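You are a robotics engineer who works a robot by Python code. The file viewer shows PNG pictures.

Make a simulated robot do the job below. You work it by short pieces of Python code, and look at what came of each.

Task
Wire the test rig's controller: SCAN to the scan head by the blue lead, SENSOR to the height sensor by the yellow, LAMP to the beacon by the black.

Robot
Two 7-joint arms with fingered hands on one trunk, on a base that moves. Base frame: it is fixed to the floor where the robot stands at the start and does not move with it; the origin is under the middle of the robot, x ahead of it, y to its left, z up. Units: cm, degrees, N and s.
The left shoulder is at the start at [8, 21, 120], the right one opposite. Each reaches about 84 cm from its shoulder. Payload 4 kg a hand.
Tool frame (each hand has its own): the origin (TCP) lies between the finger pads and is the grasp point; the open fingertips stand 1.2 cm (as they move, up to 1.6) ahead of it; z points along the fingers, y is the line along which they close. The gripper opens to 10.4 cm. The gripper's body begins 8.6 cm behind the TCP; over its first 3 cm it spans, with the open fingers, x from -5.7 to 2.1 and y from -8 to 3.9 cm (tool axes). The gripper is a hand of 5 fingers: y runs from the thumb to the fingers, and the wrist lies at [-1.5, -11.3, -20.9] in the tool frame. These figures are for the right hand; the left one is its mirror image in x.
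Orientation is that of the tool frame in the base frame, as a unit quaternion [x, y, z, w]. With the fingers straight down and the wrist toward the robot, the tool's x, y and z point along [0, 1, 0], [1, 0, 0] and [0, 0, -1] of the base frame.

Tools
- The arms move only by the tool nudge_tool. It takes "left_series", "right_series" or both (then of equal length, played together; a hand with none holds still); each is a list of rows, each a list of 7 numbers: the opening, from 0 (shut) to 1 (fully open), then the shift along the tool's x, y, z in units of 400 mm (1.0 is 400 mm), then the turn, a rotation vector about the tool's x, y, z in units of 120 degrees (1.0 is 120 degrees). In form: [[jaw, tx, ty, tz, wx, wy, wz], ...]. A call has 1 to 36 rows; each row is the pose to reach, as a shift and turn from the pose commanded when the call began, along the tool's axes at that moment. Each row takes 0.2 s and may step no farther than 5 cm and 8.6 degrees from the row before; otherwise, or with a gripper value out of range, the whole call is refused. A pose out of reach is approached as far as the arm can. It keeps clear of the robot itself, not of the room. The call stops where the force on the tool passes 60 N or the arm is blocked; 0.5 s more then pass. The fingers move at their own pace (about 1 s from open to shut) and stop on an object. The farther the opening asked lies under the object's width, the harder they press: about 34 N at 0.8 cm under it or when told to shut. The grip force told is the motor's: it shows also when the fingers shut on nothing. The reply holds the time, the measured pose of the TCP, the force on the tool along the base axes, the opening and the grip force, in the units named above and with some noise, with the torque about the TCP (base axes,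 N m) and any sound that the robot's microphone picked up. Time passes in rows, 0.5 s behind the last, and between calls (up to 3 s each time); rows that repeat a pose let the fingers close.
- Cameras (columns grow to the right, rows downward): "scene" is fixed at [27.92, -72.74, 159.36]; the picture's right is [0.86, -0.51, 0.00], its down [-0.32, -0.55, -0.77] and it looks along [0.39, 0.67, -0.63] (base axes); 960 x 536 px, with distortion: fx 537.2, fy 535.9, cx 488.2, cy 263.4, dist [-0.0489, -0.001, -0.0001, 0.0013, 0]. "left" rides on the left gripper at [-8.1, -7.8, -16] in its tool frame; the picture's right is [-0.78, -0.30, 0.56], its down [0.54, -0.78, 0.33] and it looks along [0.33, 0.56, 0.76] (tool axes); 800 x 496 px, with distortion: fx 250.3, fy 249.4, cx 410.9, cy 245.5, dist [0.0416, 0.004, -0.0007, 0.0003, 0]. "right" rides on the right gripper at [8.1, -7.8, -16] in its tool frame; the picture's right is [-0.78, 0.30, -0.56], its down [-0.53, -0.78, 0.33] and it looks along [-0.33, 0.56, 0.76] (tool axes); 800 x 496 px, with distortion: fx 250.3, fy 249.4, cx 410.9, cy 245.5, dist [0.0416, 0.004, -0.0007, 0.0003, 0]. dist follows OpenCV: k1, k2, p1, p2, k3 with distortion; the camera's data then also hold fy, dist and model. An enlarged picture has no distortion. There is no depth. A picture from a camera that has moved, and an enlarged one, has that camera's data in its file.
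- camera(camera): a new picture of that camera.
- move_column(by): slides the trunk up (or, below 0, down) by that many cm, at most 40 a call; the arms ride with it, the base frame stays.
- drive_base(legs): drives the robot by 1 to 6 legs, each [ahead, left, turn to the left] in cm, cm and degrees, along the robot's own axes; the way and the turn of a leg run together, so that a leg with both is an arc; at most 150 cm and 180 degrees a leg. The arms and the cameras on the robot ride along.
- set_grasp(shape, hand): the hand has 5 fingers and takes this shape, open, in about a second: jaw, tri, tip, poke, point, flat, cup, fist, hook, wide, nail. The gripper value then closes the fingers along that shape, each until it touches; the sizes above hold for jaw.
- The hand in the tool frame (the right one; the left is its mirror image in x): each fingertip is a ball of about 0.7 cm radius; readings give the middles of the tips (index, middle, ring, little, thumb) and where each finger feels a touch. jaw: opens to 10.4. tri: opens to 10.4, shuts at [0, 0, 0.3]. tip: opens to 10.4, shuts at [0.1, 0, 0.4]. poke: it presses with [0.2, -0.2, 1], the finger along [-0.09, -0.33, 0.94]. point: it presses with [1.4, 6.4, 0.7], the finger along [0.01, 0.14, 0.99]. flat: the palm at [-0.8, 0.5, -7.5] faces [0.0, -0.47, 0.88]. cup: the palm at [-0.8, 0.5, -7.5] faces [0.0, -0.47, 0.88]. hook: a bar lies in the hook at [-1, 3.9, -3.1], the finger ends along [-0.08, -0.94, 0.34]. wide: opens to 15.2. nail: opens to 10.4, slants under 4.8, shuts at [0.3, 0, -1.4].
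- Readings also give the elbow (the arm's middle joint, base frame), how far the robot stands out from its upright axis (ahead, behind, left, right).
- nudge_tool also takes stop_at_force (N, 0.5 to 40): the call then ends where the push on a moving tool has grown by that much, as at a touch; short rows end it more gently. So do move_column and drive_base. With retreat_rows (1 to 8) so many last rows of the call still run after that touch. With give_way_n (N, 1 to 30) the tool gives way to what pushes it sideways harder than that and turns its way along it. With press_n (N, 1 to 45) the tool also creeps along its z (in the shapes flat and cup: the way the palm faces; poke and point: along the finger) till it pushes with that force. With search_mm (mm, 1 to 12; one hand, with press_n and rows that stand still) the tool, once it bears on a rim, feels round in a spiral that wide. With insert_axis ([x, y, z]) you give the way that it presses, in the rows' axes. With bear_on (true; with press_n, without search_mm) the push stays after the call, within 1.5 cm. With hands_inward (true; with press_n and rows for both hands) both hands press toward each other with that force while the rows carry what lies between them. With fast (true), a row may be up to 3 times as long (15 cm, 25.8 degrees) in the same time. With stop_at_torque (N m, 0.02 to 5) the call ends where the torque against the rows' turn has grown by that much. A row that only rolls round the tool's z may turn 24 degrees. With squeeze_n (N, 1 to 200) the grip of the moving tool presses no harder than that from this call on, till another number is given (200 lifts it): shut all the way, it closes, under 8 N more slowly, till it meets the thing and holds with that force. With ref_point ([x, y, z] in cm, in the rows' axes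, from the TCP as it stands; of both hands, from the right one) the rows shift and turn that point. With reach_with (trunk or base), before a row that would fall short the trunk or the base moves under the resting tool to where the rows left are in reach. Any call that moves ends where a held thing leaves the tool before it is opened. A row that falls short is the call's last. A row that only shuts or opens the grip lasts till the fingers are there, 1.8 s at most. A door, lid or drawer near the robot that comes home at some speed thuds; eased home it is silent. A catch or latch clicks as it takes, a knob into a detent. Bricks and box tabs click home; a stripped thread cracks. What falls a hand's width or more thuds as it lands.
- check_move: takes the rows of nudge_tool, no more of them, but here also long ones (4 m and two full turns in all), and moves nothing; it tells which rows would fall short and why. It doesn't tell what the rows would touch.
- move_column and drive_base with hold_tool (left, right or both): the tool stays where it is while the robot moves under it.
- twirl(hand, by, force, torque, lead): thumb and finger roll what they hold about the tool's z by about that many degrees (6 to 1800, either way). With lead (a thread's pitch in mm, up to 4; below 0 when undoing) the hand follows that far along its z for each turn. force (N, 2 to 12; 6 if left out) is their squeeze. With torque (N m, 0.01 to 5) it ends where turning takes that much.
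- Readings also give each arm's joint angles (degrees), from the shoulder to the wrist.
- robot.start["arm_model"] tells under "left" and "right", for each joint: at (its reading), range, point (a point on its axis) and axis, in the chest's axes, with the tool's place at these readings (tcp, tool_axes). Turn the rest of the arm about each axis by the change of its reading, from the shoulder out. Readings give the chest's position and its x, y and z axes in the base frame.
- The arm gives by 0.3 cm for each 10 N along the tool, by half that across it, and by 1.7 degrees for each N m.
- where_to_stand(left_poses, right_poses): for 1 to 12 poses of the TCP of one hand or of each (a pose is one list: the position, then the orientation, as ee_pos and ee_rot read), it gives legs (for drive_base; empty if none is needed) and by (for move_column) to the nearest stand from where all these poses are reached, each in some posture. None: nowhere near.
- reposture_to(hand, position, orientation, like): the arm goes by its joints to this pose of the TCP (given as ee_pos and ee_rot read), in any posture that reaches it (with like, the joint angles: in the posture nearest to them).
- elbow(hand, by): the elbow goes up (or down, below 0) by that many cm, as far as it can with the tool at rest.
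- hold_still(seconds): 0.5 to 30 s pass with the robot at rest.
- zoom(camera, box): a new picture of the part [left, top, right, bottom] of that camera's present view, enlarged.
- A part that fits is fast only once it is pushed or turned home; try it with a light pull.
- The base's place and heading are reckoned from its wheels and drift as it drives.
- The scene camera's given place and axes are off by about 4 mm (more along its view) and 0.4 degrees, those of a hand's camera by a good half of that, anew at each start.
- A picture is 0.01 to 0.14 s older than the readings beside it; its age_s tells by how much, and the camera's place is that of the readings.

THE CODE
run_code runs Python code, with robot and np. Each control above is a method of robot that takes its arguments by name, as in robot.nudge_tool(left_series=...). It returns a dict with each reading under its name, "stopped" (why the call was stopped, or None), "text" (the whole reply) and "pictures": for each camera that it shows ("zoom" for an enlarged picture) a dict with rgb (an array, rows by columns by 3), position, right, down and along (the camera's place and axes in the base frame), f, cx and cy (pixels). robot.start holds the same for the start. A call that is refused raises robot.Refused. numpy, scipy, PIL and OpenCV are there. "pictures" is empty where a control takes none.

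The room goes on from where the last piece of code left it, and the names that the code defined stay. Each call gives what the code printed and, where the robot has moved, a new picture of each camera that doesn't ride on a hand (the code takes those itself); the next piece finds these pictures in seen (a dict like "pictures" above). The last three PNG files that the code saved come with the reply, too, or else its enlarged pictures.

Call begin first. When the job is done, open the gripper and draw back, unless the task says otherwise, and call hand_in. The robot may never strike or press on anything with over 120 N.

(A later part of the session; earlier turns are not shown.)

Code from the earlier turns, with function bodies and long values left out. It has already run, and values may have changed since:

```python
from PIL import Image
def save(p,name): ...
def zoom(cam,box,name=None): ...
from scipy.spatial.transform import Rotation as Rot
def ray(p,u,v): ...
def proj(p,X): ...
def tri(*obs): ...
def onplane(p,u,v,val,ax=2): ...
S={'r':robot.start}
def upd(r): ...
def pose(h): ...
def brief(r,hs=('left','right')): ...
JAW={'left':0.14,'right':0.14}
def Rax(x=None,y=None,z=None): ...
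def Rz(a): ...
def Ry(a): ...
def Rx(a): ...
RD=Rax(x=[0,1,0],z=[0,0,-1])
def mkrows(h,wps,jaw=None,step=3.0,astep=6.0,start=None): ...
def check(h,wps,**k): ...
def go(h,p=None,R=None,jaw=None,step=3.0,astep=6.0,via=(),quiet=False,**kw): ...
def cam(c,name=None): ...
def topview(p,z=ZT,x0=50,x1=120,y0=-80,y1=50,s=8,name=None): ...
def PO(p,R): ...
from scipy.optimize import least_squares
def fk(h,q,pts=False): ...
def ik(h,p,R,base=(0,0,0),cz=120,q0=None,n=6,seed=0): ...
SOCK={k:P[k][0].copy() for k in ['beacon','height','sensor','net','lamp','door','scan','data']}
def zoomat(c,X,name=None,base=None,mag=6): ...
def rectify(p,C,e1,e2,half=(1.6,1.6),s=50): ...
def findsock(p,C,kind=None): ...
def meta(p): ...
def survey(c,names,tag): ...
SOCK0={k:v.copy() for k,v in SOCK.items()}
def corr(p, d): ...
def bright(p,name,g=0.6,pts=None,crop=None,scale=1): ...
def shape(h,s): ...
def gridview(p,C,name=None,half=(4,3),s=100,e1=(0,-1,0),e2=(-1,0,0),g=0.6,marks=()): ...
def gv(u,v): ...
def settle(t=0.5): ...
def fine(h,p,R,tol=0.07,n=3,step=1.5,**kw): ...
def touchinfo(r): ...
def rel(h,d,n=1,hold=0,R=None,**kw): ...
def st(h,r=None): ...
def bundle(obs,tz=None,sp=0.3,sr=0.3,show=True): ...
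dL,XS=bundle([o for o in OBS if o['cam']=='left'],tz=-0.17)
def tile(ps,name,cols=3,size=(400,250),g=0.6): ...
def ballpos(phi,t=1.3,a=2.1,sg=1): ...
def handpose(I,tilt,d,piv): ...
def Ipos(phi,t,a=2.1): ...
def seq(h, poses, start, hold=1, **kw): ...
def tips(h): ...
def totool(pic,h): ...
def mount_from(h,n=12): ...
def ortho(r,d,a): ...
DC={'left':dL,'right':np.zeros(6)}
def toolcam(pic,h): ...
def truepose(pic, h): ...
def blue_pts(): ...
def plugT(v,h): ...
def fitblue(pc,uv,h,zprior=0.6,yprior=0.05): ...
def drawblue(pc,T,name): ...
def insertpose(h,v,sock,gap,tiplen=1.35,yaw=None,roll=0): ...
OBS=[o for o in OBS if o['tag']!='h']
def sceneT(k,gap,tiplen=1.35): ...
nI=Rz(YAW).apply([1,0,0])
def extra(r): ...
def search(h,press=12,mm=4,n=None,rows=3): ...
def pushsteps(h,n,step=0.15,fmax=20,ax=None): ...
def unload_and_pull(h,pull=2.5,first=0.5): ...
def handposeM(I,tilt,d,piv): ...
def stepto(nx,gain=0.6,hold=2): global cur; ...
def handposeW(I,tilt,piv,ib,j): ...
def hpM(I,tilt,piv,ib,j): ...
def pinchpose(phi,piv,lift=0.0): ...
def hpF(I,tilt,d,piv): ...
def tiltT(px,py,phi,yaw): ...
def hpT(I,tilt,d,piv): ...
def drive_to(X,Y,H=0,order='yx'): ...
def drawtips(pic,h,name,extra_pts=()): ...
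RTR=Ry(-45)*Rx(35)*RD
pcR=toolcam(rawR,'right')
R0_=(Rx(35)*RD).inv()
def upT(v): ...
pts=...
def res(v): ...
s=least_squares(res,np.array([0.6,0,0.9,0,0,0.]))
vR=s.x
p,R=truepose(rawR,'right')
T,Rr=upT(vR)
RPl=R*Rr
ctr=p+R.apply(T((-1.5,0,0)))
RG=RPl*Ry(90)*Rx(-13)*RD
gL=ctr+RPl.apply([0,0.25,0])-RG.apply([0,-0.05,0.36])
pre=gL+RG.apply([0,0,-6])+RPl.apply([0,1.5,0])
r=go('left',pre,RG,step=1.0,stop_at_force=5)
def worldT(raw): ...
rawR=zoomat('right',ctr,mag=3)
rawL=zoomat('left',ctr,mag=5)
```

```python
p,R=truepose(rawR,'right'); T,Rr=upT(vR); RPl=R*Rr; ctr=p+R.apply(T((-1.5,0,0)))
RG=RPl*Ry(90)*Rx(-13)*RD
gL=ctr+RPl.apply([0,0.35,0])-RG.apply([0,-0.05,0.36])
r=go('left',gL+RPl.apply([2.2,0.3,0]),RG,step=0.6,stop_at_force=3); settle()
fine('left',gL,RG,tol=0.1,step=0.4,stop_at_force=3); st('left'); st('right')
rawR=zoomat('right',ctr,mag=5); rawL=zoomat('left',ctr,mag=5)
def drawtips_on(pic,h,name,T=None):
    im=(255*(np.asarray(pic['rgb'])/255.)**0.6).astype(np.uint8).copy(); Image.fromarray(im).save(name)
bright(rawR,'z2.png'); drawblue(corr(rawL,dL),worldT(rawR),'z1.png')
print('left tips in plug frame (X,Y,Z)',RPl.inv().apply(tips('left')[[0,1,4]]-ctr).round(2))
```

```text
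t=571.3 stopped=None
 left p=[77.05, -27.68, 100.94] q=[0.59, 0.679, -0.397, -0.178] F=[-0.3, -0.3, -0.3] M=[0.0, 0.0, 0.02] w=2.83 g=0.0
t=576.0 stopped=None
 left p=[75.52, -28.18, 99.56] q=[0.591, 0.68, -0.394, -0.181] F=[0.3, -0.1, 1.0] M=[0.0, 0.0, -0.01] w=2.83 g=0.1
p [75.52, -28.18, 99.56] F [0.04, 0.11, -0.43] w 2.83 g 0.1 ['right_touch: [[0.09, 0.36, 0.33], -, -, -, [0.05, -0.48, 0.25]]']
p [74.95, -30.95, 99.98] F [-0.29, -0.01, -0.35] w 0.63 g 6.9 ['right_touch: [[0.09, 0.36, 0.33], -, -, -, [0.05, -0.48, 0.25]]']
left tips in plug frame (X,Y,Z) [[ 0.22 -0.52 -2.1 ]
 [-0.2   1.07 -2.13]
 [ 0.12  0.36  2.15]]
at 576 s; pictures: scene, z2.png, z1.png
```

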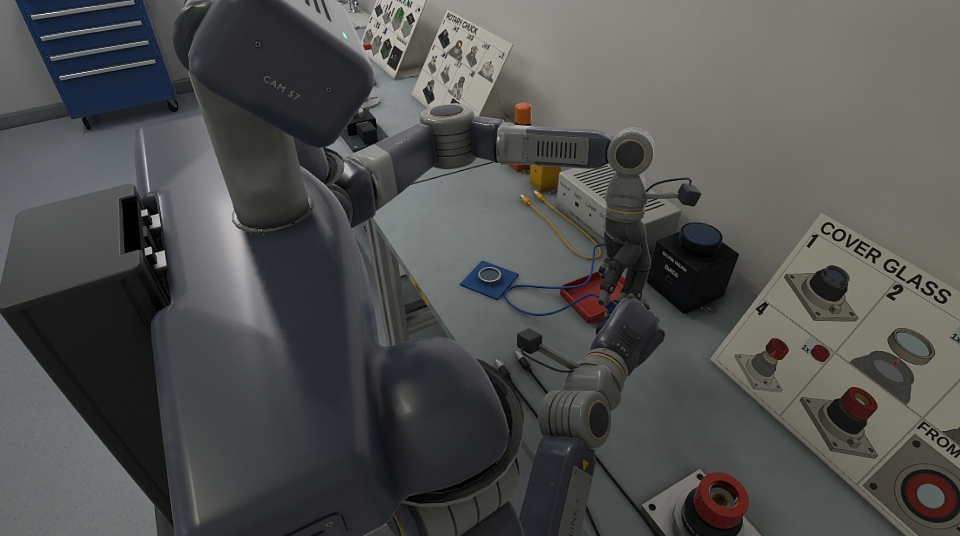

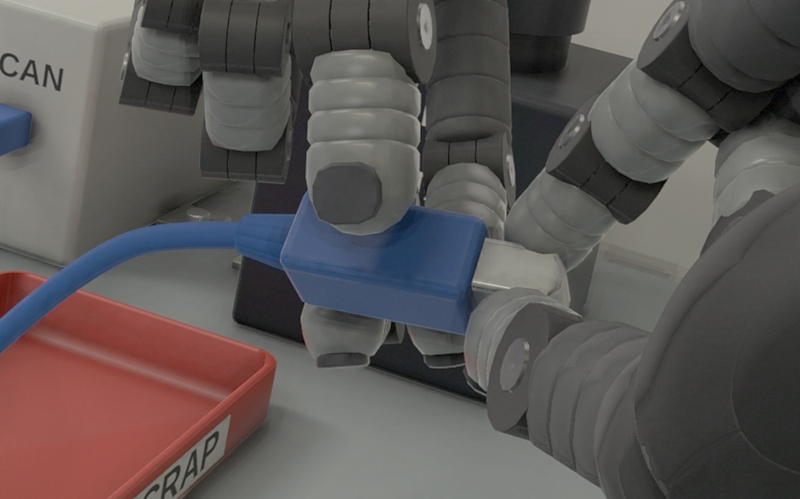

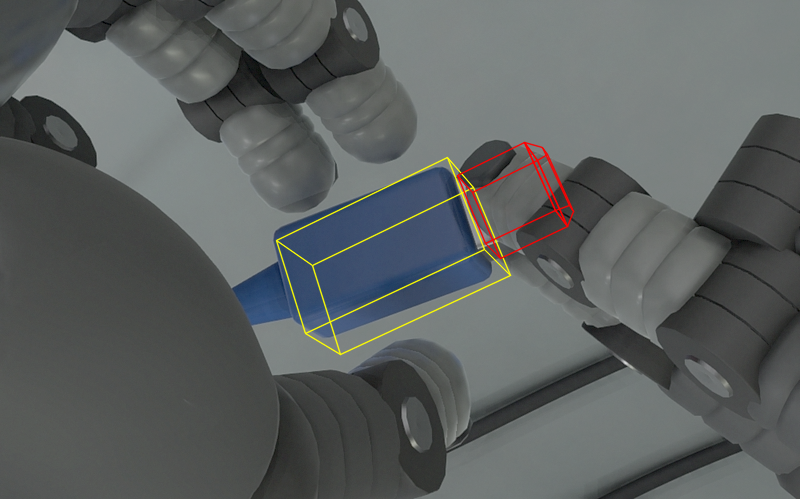

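```python
rel('left',RPl.apply([0.05,0,-0.1]),hold=1)
JAW['left']=0.0; r=rel('left',[0,0,0],hold=4,squeeze_n=20); st('left',r); st('right',r)
t=r.get('left_touch'); ok=t is not None and all(t[i] is not None for i in (0,1,4)); print('three contacts',ok)
if ok:
    JAW['right']=0.25; r=rel('right',[0,0,0],hold=3); st('right',r); st('left',r)
    pR,RR=pose('right'); r=rel('right',RPl.apply([0,-4,1.5]),n=5,hold=1); st('left',r)
p,R=pose('left'); rawL=zoomat('left',p+R.apply([-1,0,0.5]),mag=6); bright(rawL,'z1.png')
rawR=zoomat('right',ctr,mag=6); bright(rawR,'z2.png')
```

```text
p [75.55, -28.18, 99.59] F [-0.54, -0.41, 0.18] w 1.05 g 20.1 ['left_touch: [[-0.77, 0.68, 0.45], [0.98, 0.8, 0.38], -, -, [0.0, -0.92, 0.25]]', 'right_touch: [[0.08, 0.25, 0.25], -, -, -, [0.1, -0.51, 0.32]]']
p [74.99, -30.96, 99.97] F [0.35, 0.02, -0.32] w 0.61 g 6.9 ['left_touch: [[-0.77, 0.68, 0.45], [0.98, 0.8, 0.38], -, -, [0.0, -0.92, 0.25]]', 'right_touch: [[0.08, 0.25, 0.25], -, -, -, [0.1, -0.51, 0.32]]']
three contacts True
p [74.97, -30.99, 100.0] F [0.15, 0.22, -0.27] w 2.84 g 0.0 ['left_touch: [[-0.82, 0.7, 0.35], [0.92, 0.82, 0.36], -, -, [-0.02, -0.86, 0.26]]']
p [75.56, -28.17, 99.58] F [-0.07, -0.11, 0.17] w 0.96 g 19.9 ['left_touch: [[-0.82, 0.7, 0.35], [0.92, 0.82, 0.36], -, -, [-0.02, -0.86, 0.26]]']
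p [75.56, -28.19, 99.58] F [0.3, -0.7, 0.3] w 0.95 g 20.1 ['left_touch: [[-0.81, 0.69, 0.37], [0.77, 0.77, 0.4], -, -, [-0.02, -0.94, 0.35]]']
at 582 s; pictures: scene, z1.png, z2.png
```

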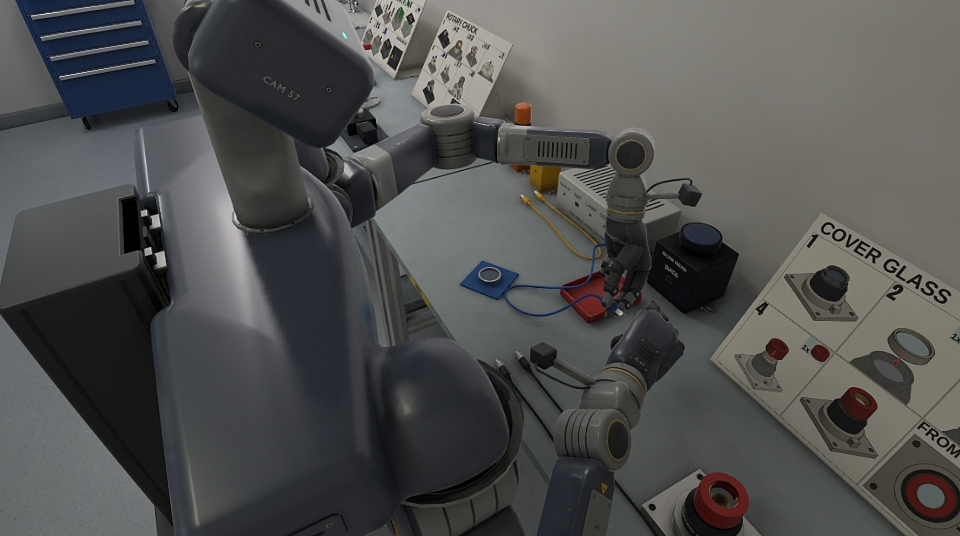

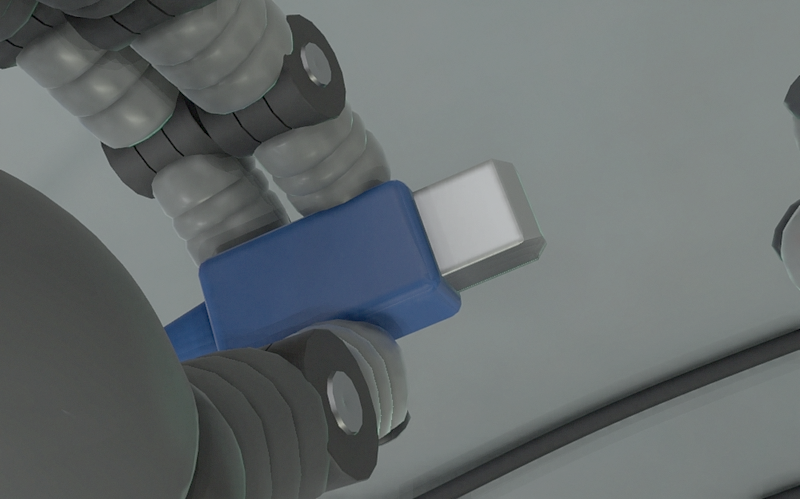

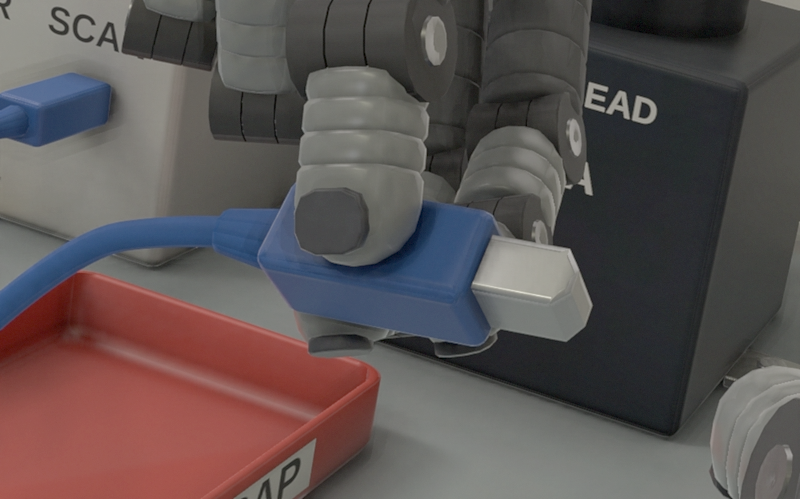

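```python
h3t=toolcam(rawL,'left')
def fitblue(pc,uv,h,zprior=0.3,yprior=-0.03,r0=(0,0,0)):
    M=blue_pts()
    def res(v):
        T=plugT(v,h); out=[]
        for k,x in uv.items(): out+=list((proj(pc,T(M[k]))-x)/2.5)
        c=T((-1.75,0,0)); return np.r_[out,(c[1]-yprior)/0.08,(c[2]-zprior)/0.12,(v[3:]-r0)/8]
    s=least_squares(res,np.r_[-1.5 if h=='left' else 1.5,0,0.5,r0]); T=plugT(s.x,h)
    print('pose',s.x.round(2),'res',np.round(s.fun,1),'tip',T((1.35,0,0)).round(2),'ctr',T((-1.5,0,0)).round(2))
    return s.x
v2=fitblue(h3t,dict(ntf=(493,160),ntn=(524,241),nbn=(537,258),rtn=(442,277),btfb=(200,265),btff=(400,181),bbnf=(459,311)),'left',r0=(0,13,0))
drawblue(h3t,plugT(v2,'left'),'z1.png')
r=go('right',[64,-43,104],Ry(-25)*Rx(35)*RD,step=2); print(r['right_joint angles'],r['right_elbow'],r['stands out'])
pI,RI=insertpose('left',v2,SOCK['data'],-1.35); print(pI,RI.as_matrix().round(2))
for base in [(34,-37.7,0),(36,-40,0),(36,-36,0),(33,-41,0)]:
    print(base,ik('left',pI,RI,base,cz=119,q0=[10,90,-105,50,70,-100,130],n=1)[0],ik('left',pI-[12,0,0],RI,base,cz=119,q0=[10,90,-105,50,70,-100,130],n=1)[0])
```

```text
pose [-1.54 -0.05  0.88 -1.66 15.18  2.  ] res [-0.2  0.   0.8  0.2  0.2  0.6 -0.1 -0.1 -1.1  0.1 -0.7 -0.8  0.8  0.1
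  0.4  1.  -0.2  0.3  0.2] tip [-2.84 -0.1   1.24] ctr [-0.1  -0.01  0.49]
t=584.3 stopped=None
 right p=[65.14, -42.04, 103.4] q=[0.607, 0.704, 0.366, -0.047] F=[-0.4, -0.5, -0.4] M=[-0.01, 0.02, -0.02] w=2.84 g=0.2
  >> ["right hand out of reach, approached as far as the arm can: row 7 (row 7: the arm would meet the robot's body; short by 1.4 cm and 2.0 degrees)"]
[102.2, 69.2, -112.4, 144.3, 25.3, -27.4, 69.0] [27.57, -77.26, 109.43] [60.5, 27.0, 39.5, 55.9]
[ 94.92844017 -22.30929061  91.63102723] [[-0.97 -0.    0.26]
 [-0.01  1.   -0.03]
 [-0.26 -0.03 -0.96]]
(34, -37.7, 0) (0.0, 15, [11.0, 85.0, -98.0, 61.0, 57.0, -100.0, 145.0], [71.0, -9.0, 117.0]) (0.0, 3, [19.0, 92.0, -108.0, 92.0, 70.0, -103.0, 169.0], [69.0, -5.0, 121.0])
(36, -40, 0) (0.0, 15, [17.0, 86.0, -100.0, 69.0, 58.0, -100.0, 148.0], [72.0, -8.0, 117.0]) (0.0, 1, [24.0, 92.0, -108.0, 99.0, 68.0, -103.0, 171.0], [70.0, -5.0, 121.0])
(36, -36, 0) (0.0, 14, [10.0, 87.0, -101.0, 65.0, 61.0, -101.0, 151.0], [73.0, -8.0, 118.0]) (0.0, 0, [18.0, 88.0, -104.0, 95.0, 67.0, -109.0, 172.0], [72.0, -4.0, 119.0])
(33, -41, 0) (0.0, 16, [15.0, 83.0, -96.0, 61.0, 53.0, -99.0, 141.0], [69.0, -10.0, 116.0]) (0.0, 8, [25.0, 91.0, -106.0, 93.0, 65.0, -103.0, 164.0], [67.0, -6.0, 120.0])
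at 584 s; pictures: scene, z1.png
```

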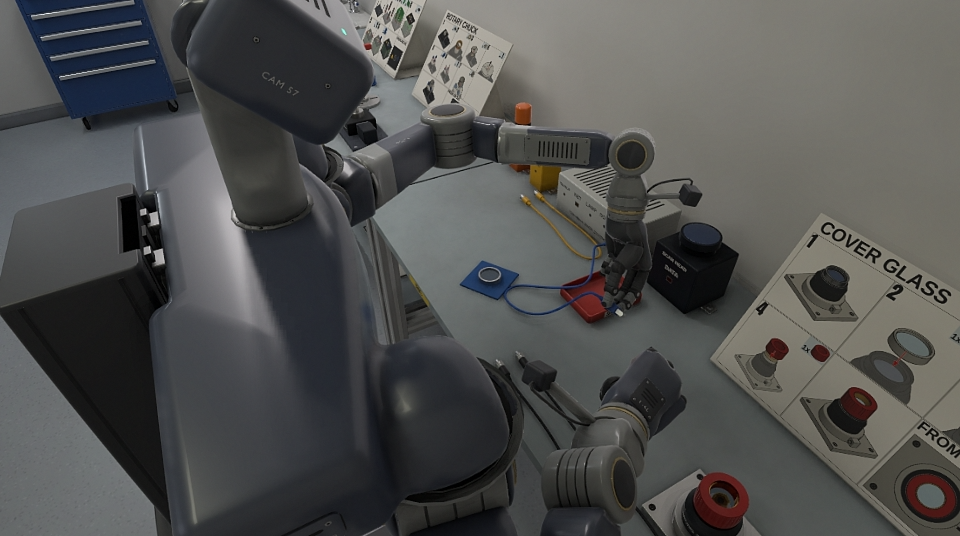

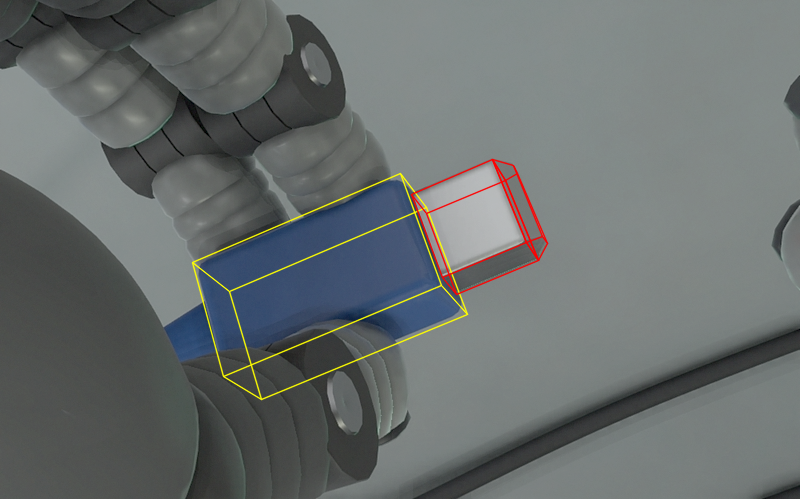

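```python
r=go('right',[70,-43,104],Ry(-35)*Rx(30)*RD,step=2); print(r['right_joint angles'],r['right_elbow'],r['stands out'])
r=upd(robot.elbow(hand='right',by=-14)); print(r['right_joint angles'],r['right_elbow'],r['stands out'],extra(r)); brief(r)
```

```text
t=585.3 stopped=None
 right p=[69.88, -43.12, 104.28] q=[0.597, 0.707, 0.378, 0.032] F=[0.4, 0.4, 0.4] M=[-0.01, -0.02, 0.02] w=2.84 g=0.1
[95.5, 61.9, -107.4, 138.8, 17.6, -30.8, 66.2] [30.42, -76.51, 105.65] [60.5, 27.0, 39.5, 55.2]
[106.1, 32.7, -103.0, 138.9, 40.3, -46.4, 23.6] [28.64, -65.37, 94.31] [60.5, 27.0, 39.6, 43.4] ['right hand out of reach, approached as far as the arm can: row 1']
t=586.6 stopped=None
 left p=[75.62, -28.22, 99.57] q=[0.591, 0.68, -0.395, -0.181] F=[0.8, -0.5, -0.7] M=[-0.03, 0.0, 0.0] w=1.06 g=20.6
 right p=[70.04, -43.14, 104.25] q=[0.597, 0.706, 0.378, 0.033] F=[-0.6, -0.2, -0.1] M=[-0.02, -0.01, -0.01] w=2.84 g=0.0
at 587 s; pictures: scene
```

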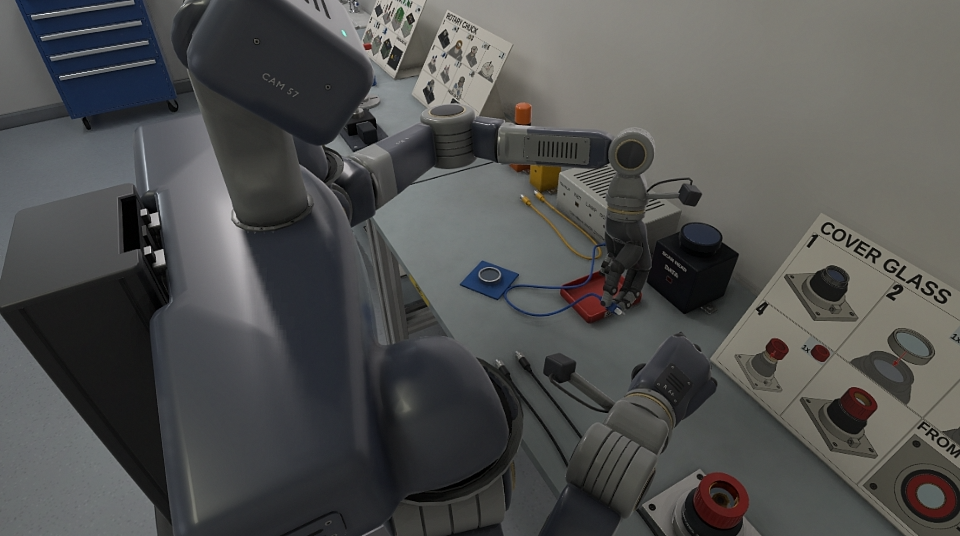

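```python
RL0=Rz(-90)*RI
r=go('left',[76,-22,98],Rz(40)*RL0,step=1.5,astep=4); st('left',r); print(r['left_joint angles'])
r=drive_to(33.5,-39.5); brief(r); settle()
OBS1=list(OBS); OBS=[]
SOCK['data']=np.array([96.9,-22.9,91.2]); SOCK['door']=np.array([97.3,-2.9,91.2])
zd=zoomat('left',SOCK['data'],mag=4); gridview(corr(zd,dL),SOCK['data'],'z1.png',half=(4,3),s=80,e1=(0,-1,0),e2=(0,0,-1)); cam('right','r.png');
```

```text
t=590.4 stopped=None
 left p=[76.11, -21.97, 98.21] q=[0.413, 0.901, -0.07, 0.115] F=[-0.2, 0.3, 0.6] M=[0.0, -0.03, -0.02] w=0.89 g=20.3
p [76.11, -21.97, 98.21] F [-0.2, 0.3, 0.6] w 0.89 g 20.3 ['left_touch: [[-0.84, 0.58, 0.41], [0.85, 0.69, 0.26], -, -, [0.09, -0.95, 0.35]]']
[24.3, 102.5, -100.9, 109.4, 61.6, -86.9, 135.0]
[32.98, -39.9, -0.5] [33.41, -39.95, 119.1] [52.1, 27.0, 41.5, 43.4] None []
t=592.8 stopped=None
 left p=[81.59, -32.74, 98.14] q=[0.414, 0.901, -0.07, 0.114] F=[0.2, -0.1, -0.6] M=[0.03, -0.03, -0.03] w=0.9 g=20.6
 right p=[75.49, -53.9, 104.21] q=[0.598, 0.706, 0.378, 0.032] F=[-0.3, 0.3, -0.2] M=[0.0, -0.02, -0.01] w=2.84 g=0.0
at 593 s; pictures: scene, z1.png, r.png
```

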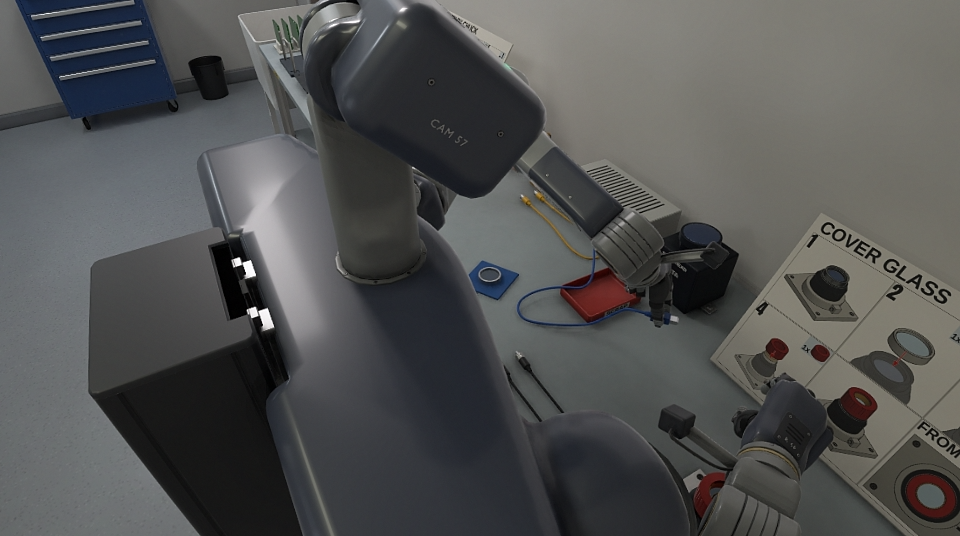

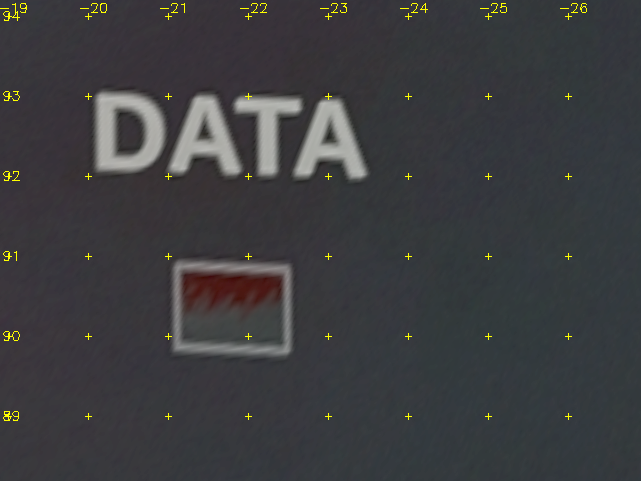

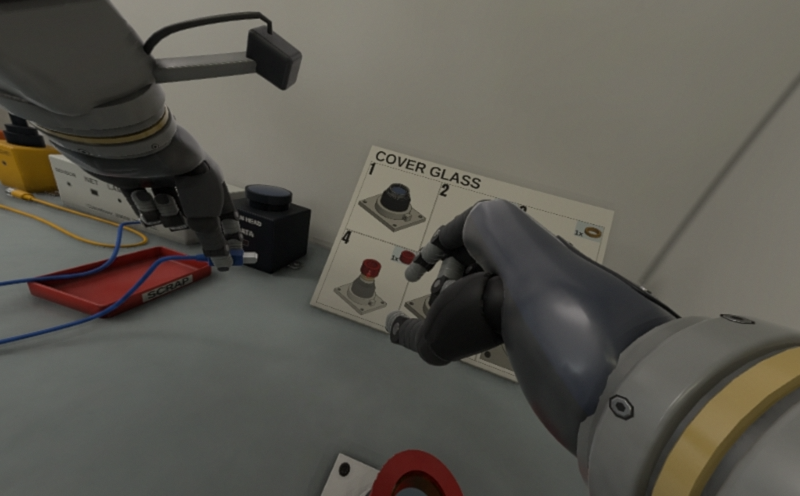

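```python
ZS=91.22
def atz(pic,X,z=None):
    o=np.array(pic['position']); d=np.array(X)-o; return o+d*((ZS if z is None else z)-o[2])/d[2]
SOCK['data']=atz(corr(zd,dL),[96.9,-21.8,90.35]); print(SOCK['data'])
TL=[]
def locate(c,k,tag=''):
    z=zoomat(c,SOCK[k]); zc_=corr(z,DC[c]); X,vis,sz=findsock(zc_,SOCK[k],k); TL.append(vis)
    if X is None: print('not found'); return
    OBS.append(dict(cam=c,tag=tag,name=k,p=meta(z),uv=proj(zc_,X)))
    Xz=atz(zc_,X); print(k,'on face plane',X.round(2),'at z',Xz.round(2),np.round(sz,2)); return Xz
A=[locate('left','data','m')]
pI,RI=insertpose('left',v2,SOCK['data'],9,yaw=-2)
r=go('left',pI+[0,-3,4],Rz(-20)*RI,step=1.5,astep=4); settle(); A.append(locate('left','data','n')); print(r['left_joint angles'])
fine('left',pI+[1,0,1],RI,tol=0.3); A.append(locate('left','data','o')); print(S['r']['left_joint angles'])
Image.fromarray(np.hstack(TL)).save('t.png')
p,R=pose('left'); rawL=zoomat('left',p+R.apply([-1,0,0.5]),mag=6); h3t=toolcam(rawL,'left'); drawblue(h3t,plugT(v2,'left'),'z1.png'); st('left')
```

```text
[ 96.27738529 -22.43179788  91.22      ]
data on face plane [ 96.28 -22.43  91.21] at z [ 96.27 -22.44  91.22] [1.42 1.12]
t=595.7 stopped=None
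 left p=[84.13, -25.12, 95.77] q=[0.171, 0.976, -0.041, 0.126] F=[0.0, -0.6, 0.5] M=[0.03, -0.01, -0.01] w=0.9 g=19.8
data on face plane [ 96.28 -22.34  91.35] at z [ 96.34 -22.28  91.22] [1.4  1.14]
[26.1, 98.5, -103.9, 100.3, 65.1, -96.4, 150.6]
t=598.4 stopped=None
 left p=[85.45, -21.95, 92.59] q=[0.002, 0.991, -0.016, 0.133] F=[1.1, 0.6, 0.0] M=[0.02, -0.03, 0.0] w=0.9 g=19.7
data on face plane [ 96.28 -22.45  91.59] at z [ 96.42 -22.32  91.22] [1.38 1.12]
[23.5, 92.7, -106.2, 89.7, 66.8, -101.6, 162.0]
p [85.45, -21.95, 92.59] F [-0.18, 0.34, 0.27] w 0.9 g 19.7 ['left_touch: [[-0.75, 0.59, 0.42], [0.84, 0.64, 0.21], -, -, [0.08, -1.0, 0.32]]']
at 598 s; pictures: scene, t.png, z1.png
```

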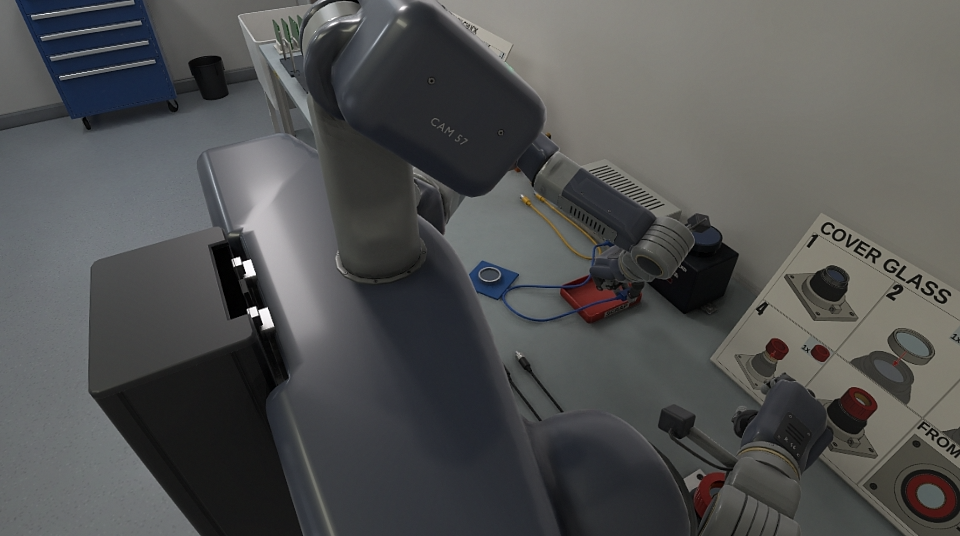

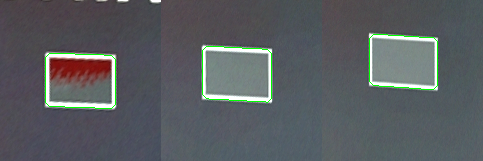

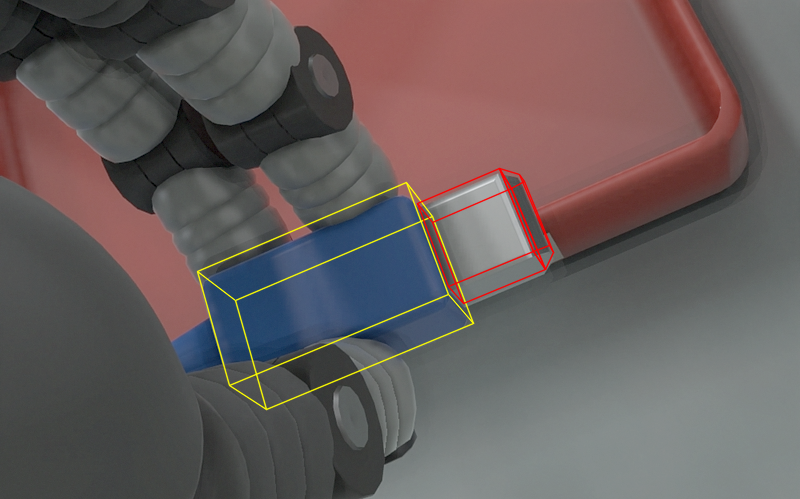

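```python
v2[1]-=0.1
SOCK['data']=np.array([96.37,-22.32,91.22])
pI,RI=insertpose('left',v2,SOCK['data'],1.0); print(pI)
r=go('left',pI+[-1,0,0],RI,step=1.0,astep=4,stop_at_force=6)
fine('left',pI,RI,tol=0.1,stop_at_force=6); st('left'); print(S['r']['left_joint angles'])
zr=zoomat('right',SOCK['data']-[2,0,0],mag=9); bright(zr,'z1.png')
zl=zoomat('left',SOCK['data']-[2,0,0],mag=5); bright(zl,'z3.png')
zs=zoom('scene',[640,262,690,292]); drawblue(zs,sceneT('data',1.0),'z2.png')
```

```text
[ 92.30191854 -22.08970008  91.6620543 ]
t=601.2 stopped=None
 left p=[91.12, -21.96, 91.8] q=[-0.003, 0.991, -0.016, 0.131] F=[-0.7, 0.1, -0.5] M=[-0.01, -0.05, 0.01] w=0.98 g=20.3
t=605.3 stopped=None
 left p=[92.3, -22.07, 91.52] q=[-0.002, 0.991, -0.015, 0.131] F=[-0.1, -0.2, 0.0] M=[0.0, 0.03, 0.0] w=0.95 g=20.1
p [92.3, -22.07, 91.52] F [-0.01, -0.02, 0.43] w 0.95 g 20.1 ['left_touch: [[-0.83, 0.59, 0.4], [0.68, 0.71, 0.33], -, -, [0.05, -0.95, 0.28]]']
[17.1, 90.7, -106.7, 70.7, 65.3, -96.7, 151.1]
at 605 s; pictures: scene, z1.png, z3.png, z2.png
```

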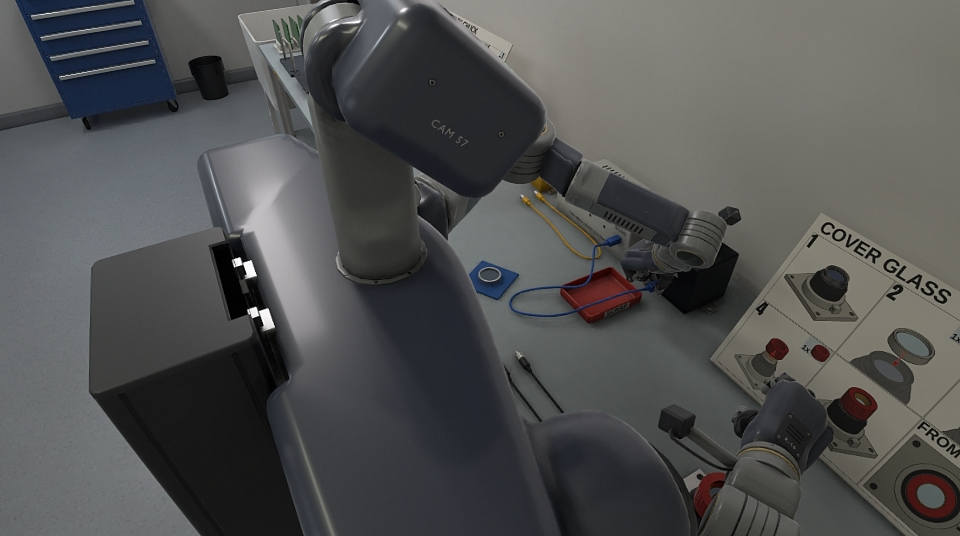

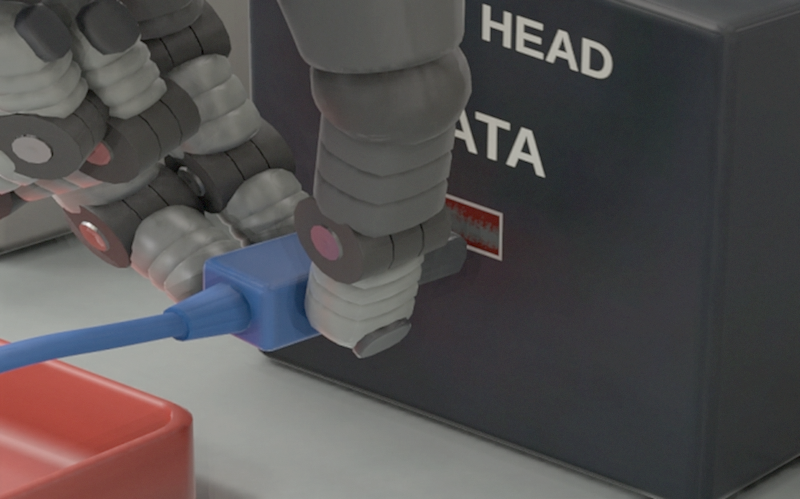

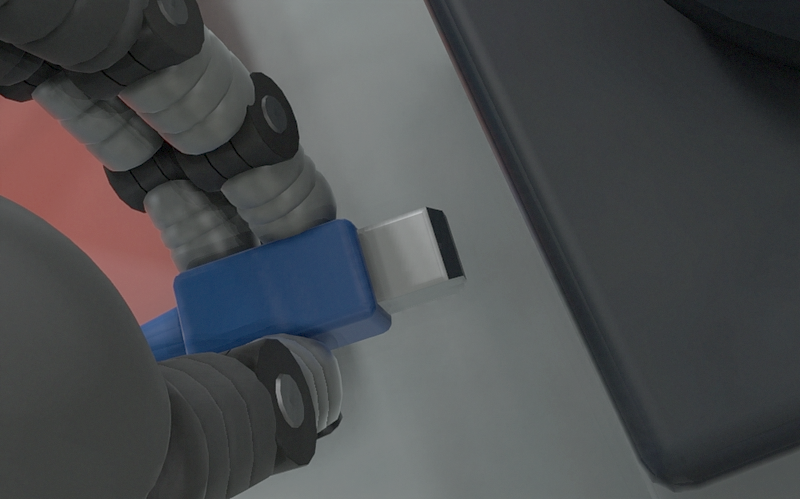

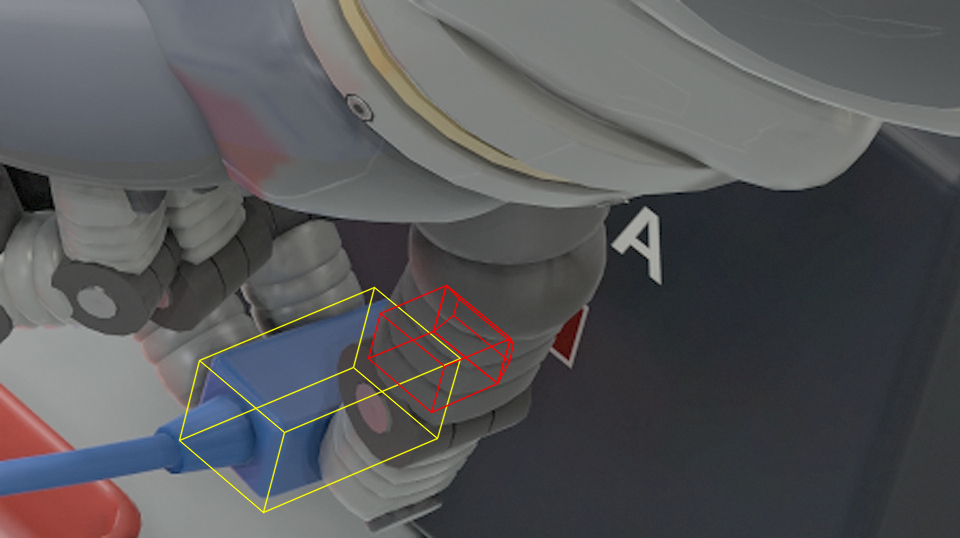

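```python
r=rel('left',[0.25,0,0.13],hold=3)
pushsteps('left',9,0.2,4)
zr=zoomat('right',SOCK['data']-[1,0,0],mag=12); bright(zr,'z1.png')
```

```text
[92.49, -22.02, 91.74] [ 0.47 -0.1  -0.12] [0.01, 0.01, 0.02] 0.99 [[-0.83, 0.7, 0.44], [0.79, 0.67, 0.29], None, None, [0.06, -0.94, 0.34]] []
[92.79, -22.01, 91.63] [ 0.16  0.09 -0.09] [0.0, -0.01, -0.03] 0.99 [[-0.8, 0.61, 0.45], [0.81, 0.64, 0.3], None, None, [0.08, -0.9, 0.34]] []
[93.11, -22.12, 91.61] [-0.24  0.02 -0.13] [-0.01, 0.0, -0.02] 0.99 [[-0.71, 0.77, 0.37], [0.86, 0.68, 0.35], None, None, [-0.06, -0.83, 0.37]] []
[93.25, -22.15, 91.63] [-0.15 -0.31  0.33] [-0.04, -0.01, 0.05] 0.99 [[-0.83, 0.69, 0.41], [0.79, 0.7, 0.28], None, None, [0.08, -0.86, 0.35]] []
[93.39, -22.1, 91.66] [-0.26  0.37 -0.1 ] [0.0, -0.01, 0.04] 0.99 [[-0.77, 0.75, 0.43], [0.72, 0.73, 0.28], None, None, [-0.02, -0.87, 0.26]] []
[93.74, -22.15, 91.71] [-1.63  0.83  0.1 ] [0.01, 0.03, 0.05] 0.99 [[-0.8, 0.71, 0.38], [0.79, 0.71, 0.25], None, None, [-0.03, -0.85, 0.27]] []
[93.75, -22.06, 91.76] [-3.63  1.01  0.12] [0.02, 0.02, -0.03] 0.96 [[-0.94, 0.76, 0.41], [0.75, 0.68, 0.29], None, None, [0.09, -0.88, 0.27]] []
[93.97, -22.13, 91.66] [-5.92  1.12 -0.21] [0.02, 0.05, 0.01] 0.96 [[-0.83, 0.7, 0.32], [0.99, 0.72, 0.3], None, None, [0.1, -0.97, 0.3]] []
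at 614 s; pictures: scene, z1.png
```

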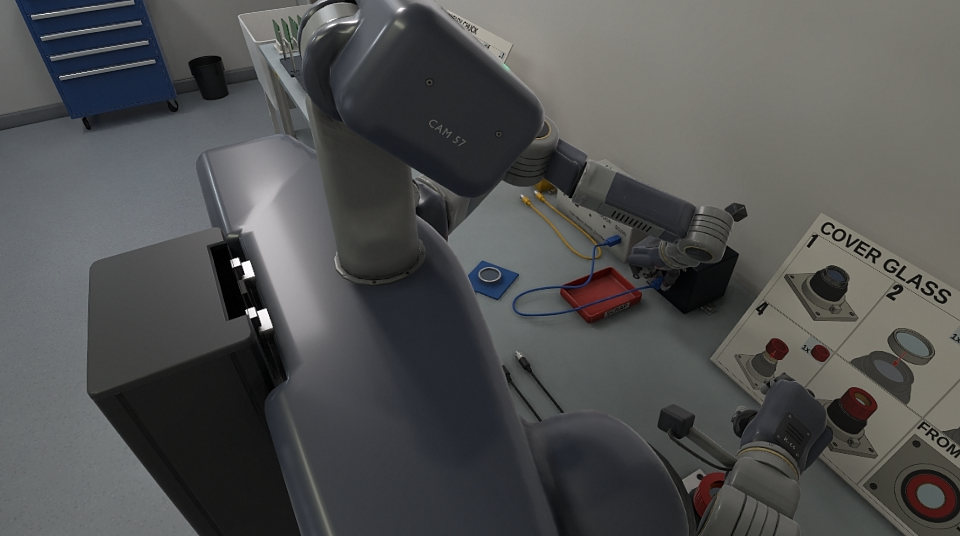

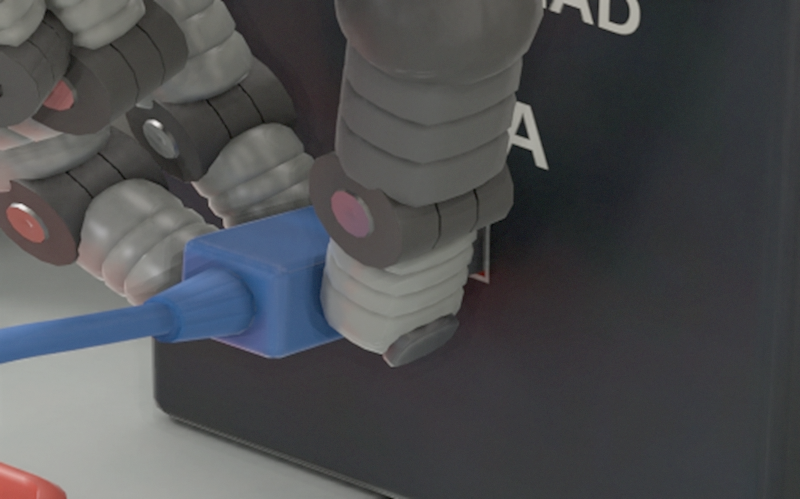

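```python
pushsteps('left',10,0.18,16)
zr=zoomat('right',SOCK['data']-[1,0,0],mag=12); bright(zr,'z1.png')
zs=zoom('scene',[640,262,690,292]); drawblue(zs,sceneT('data',-1.35),'z2.png')
```

```text
[94.0, -22.12, 91.55] [-5.61  1.39  0.24] [0.0, 0.05, -0.01] 0.96 [[-0.85, 0.69, 0.37], [0.73, 0.65, 0.32], None, None, [0.12, -0.87, 0.3]] []
[94.0, -22.07, 91.55] [-9.7   2.    0.15] [-0.01, 0.03, -0.02] 0.82 [[-0.88, 0.6, 0.36], [0.58, 0.71, 0.26], None, None, [0.0, -1.0, 0.31]] []
[94.04, -22.07, 91.53] [-10.86   1.81   0.16] [0.0, 0.07, 0.03] 0.85 [[-0.84, 0.69, 0.38], [0.49, 0.69, 0.3], None, None, [0.02, -1.04, 0.24]] []
[94.21, -22.08, 91.55] [-13.64   2.19  -0.14] [-0.01, 0.05, 0.01] 0.83 [[-0.88, 0.67, 0.4], [0.47, 0.69, 0.26], None, None, [-0.01, -0.93, 0.37]] []
[94.34, -22.07, 91.72] [-15.68   2.19  -0.17] [0.01, 0.01, 0.01] 0.89 [[-0.9, 0.57, 0.35], [0.53, 0.59, 0.33], None, None, [-0.03, -1.05, 0.31]] []
[94.61, -22.06, 91.59] [-12.98   2.14  -0.11] [0.01, 0.07, -0.03] 0.9 [[-0.97, 0.7, 0.39], [0.45, 0.6, 0.4], None, None, [-0.17, -1.03, 0.35]] ['heard: snap']
[94.66, -22.05, 91.59] [-15.21   2.74   0.21] [0.01, 0.05, -0.01] 0.9 [[-0.85, 0.65, 0.39], [0.54, 0.56, 0.41], None, None, [-0.08, -1.04, 0.28]] []
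[94.99, -21.98, 91.5] [-15.     2.65   0.39] [0.05, 0.08, 0.06] 0.92 [[-0.84, 0.73, 0.38], [0.75, 0.74, 0.27], None, None, [0.28, -0.97, 0.32]] []
[95.04, -22.0, 91.51] [-15.38   2.59  -0.32] [0.03, 0.08, 0.04] 1.01 [[-0.85, 0.83, 0.49], [1.0, 0.73, 0.35], None, None, [0.29, -0.95, 0.27]] []
[95.07, -22.08, 91.53] [-17.19   2.77  -0.33] [0.04, 0.08, 0.07] 1.0 [[-0.85, 0.84, 0.65], [1.07, 0.7, 0.35], None, None, [0.25, -0.93, 0.35]] []
at 623 s; pictures: scene, z1.png, z2.png
```

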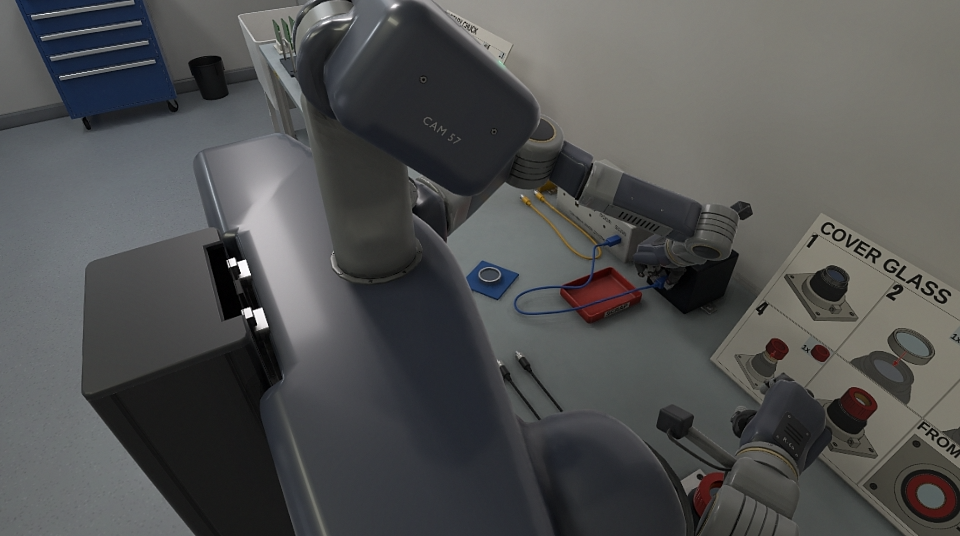

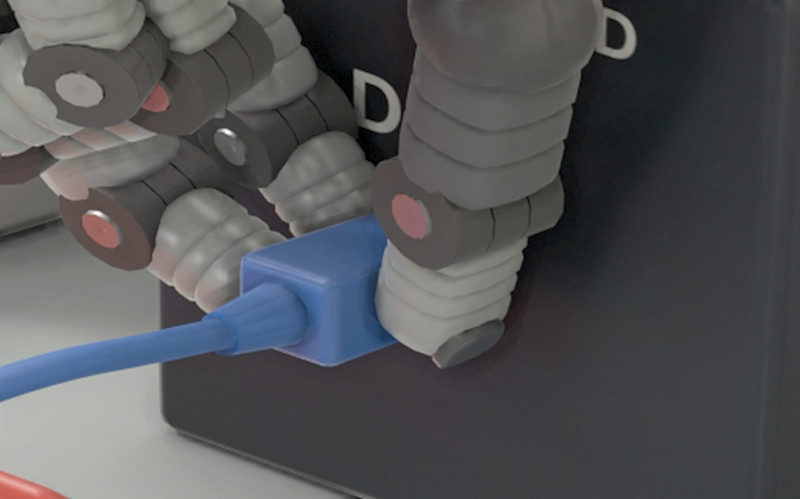

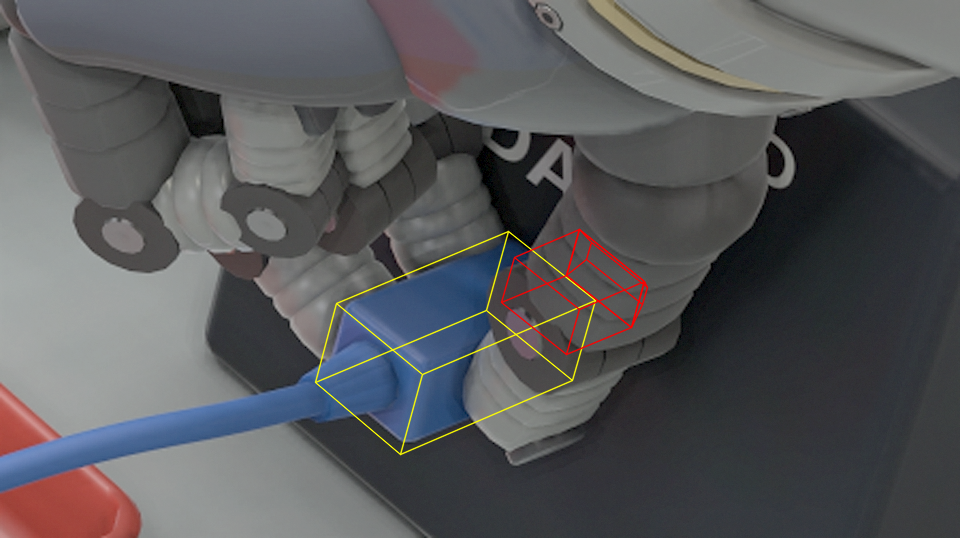

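```python
import inspect
unload_and_pull('left')
```

```text
p [95.02, -22.08, 91.52] F [-8.99, 2.39, 0.0] w 1.0 g 20.1 ['left_touch: [[-0.93, 0.89, 0.53], [0.96, 0.73, 0.31], -, -, [0.26, -0.87, 0.35]]']
[95.02, -22.1, 91.56] [-5.4, 2.9, -0.47] []
[95.0, -22.1, 91.57] [-3.02, 2.34, -0.22] []
[94.97, -22.09, 91.61] [-1.25, 1.75, 0.09] []
[94.97, -22.09, 91.61] [-0.65, 1.86, -0.04] []
[95.02, -22.12, 91.63] [-0.07, 2.24, -0.07] []
[94.98, -22.13, 91.63] [2.22, 2.15, -0.41] []
[94.73, -22.02, 91.52] [4.69, 2.03, 0.31] []
relaxed [94.7, -21.98, 91.52] [0.35, 1.64, 0.08] []
at 632 s; pictures: scene
```

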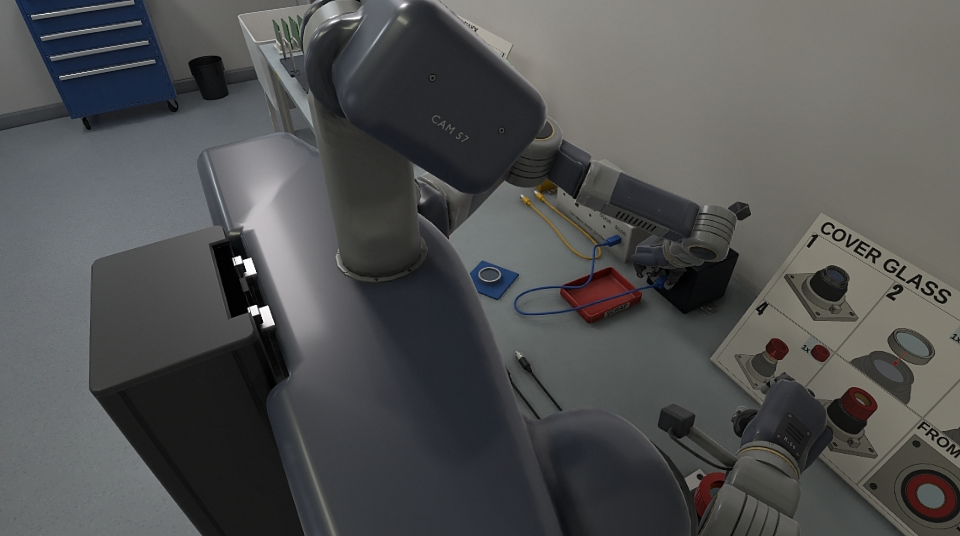

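```python
JAW['left']=0.27; r=rel('left',[0,0,0],hold=3); st('left',r)
r=rel('left',-nI*0.6); st('left',r)
r=rel('left',[-1,0,4.5],n=5); st('left',r)
r=rel('left',[-4,0,4],n=3); st('left',r)
zoomat('left',SOCK['data'],'a.png',mag=4)
zoomat('scene',SOCK0['data'],'b.png',mag=6)
zoomat('scene',SOCK0['scan'],'c.png',mag=6)
print(S['r']['text'])
```

```text
p [94.83, -22.28, 91.81] F [-0.07, 0.77, -0.85] w 2.73 g 0.1 []
p [94.11, -22.29, 91.67] F [-0.1, -0.8, 0.4] w 2.76 g 0.0 []
p [92.96, -22.28, 96.16] F [-0.2, 0.8, 0.1] w 2.76 g 0.1 []
p [88.96, -22.1, 100.34] F [0.3, -0.2, 1.1] w 2.76 g 0.0 []
time: 636.6
left_ee_pos: [88.96, -22.1, 100.34]
left_ee_rot: [-0.004, 0.991, -0.019, 0.13]
left_wrist_force: [0.3, -0.2, 1.1]
left_moment: [-0.01, 0.0, 0.01]
left_width: 2.76
left_gripper_force: 0.0
left_shape: tri
left_fingertips: [[-0.92, 2.08, 0.5], [0.81, 2.18, 0.36], [2.56, -0.7, -5.55], [3.61, -0.94, -6.18], [-0.05, -2.2, 0.32]]
left_joint angles: [21.7, 100.6, -99.6, 81.6, 72.4, -105.7, 152.1]
left_elbow: [67.94, -6.48, 125.05]
right_ee_pos: [75.43, -53.99, 104.18]
right_ee_rot: [0.598, 0.706, 0.378, 0.033]
right_wrist_force: [0.2, -0.4, -0.6]
right_moment: [-0.02, -0.01, 0.0]
right_width: 2.84
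right_gripper_force: 0.1
right_shape: tip
right_fingertips: [[-0.07, 2.07, 0.45], [-0.83, -0.34, -4.83], [-2.49, -0.64, -5.53], [-3.61, -0.75, -6.22], [0.03, -2.1, 0.29]]
right_joint angles: [106.1, 32.6, -103.1, 138.8, 40.3, -46.5, 23.5]
right_elbow: [34.4, -75.97, 93.99]
left joints allow a turn about the tool's z of: [40.0, -30.0]
trunk travel left (down, up): [-56.7, 27.3]
robot x, y, heading: [32.96, -39.9, -0.5]
stands out: [57.5, 27.0, 40.7, 43.4]
chest position: [33.5, -39.71, 119.18]
chest axes: [[0.9999, -0.0103, -0.0021], [0.0103, 0.9999, 0.0002], [0.0021, -0.0003, 1.0]]
at 637 s; pictures: scene, a.png, b.png, c.png
```

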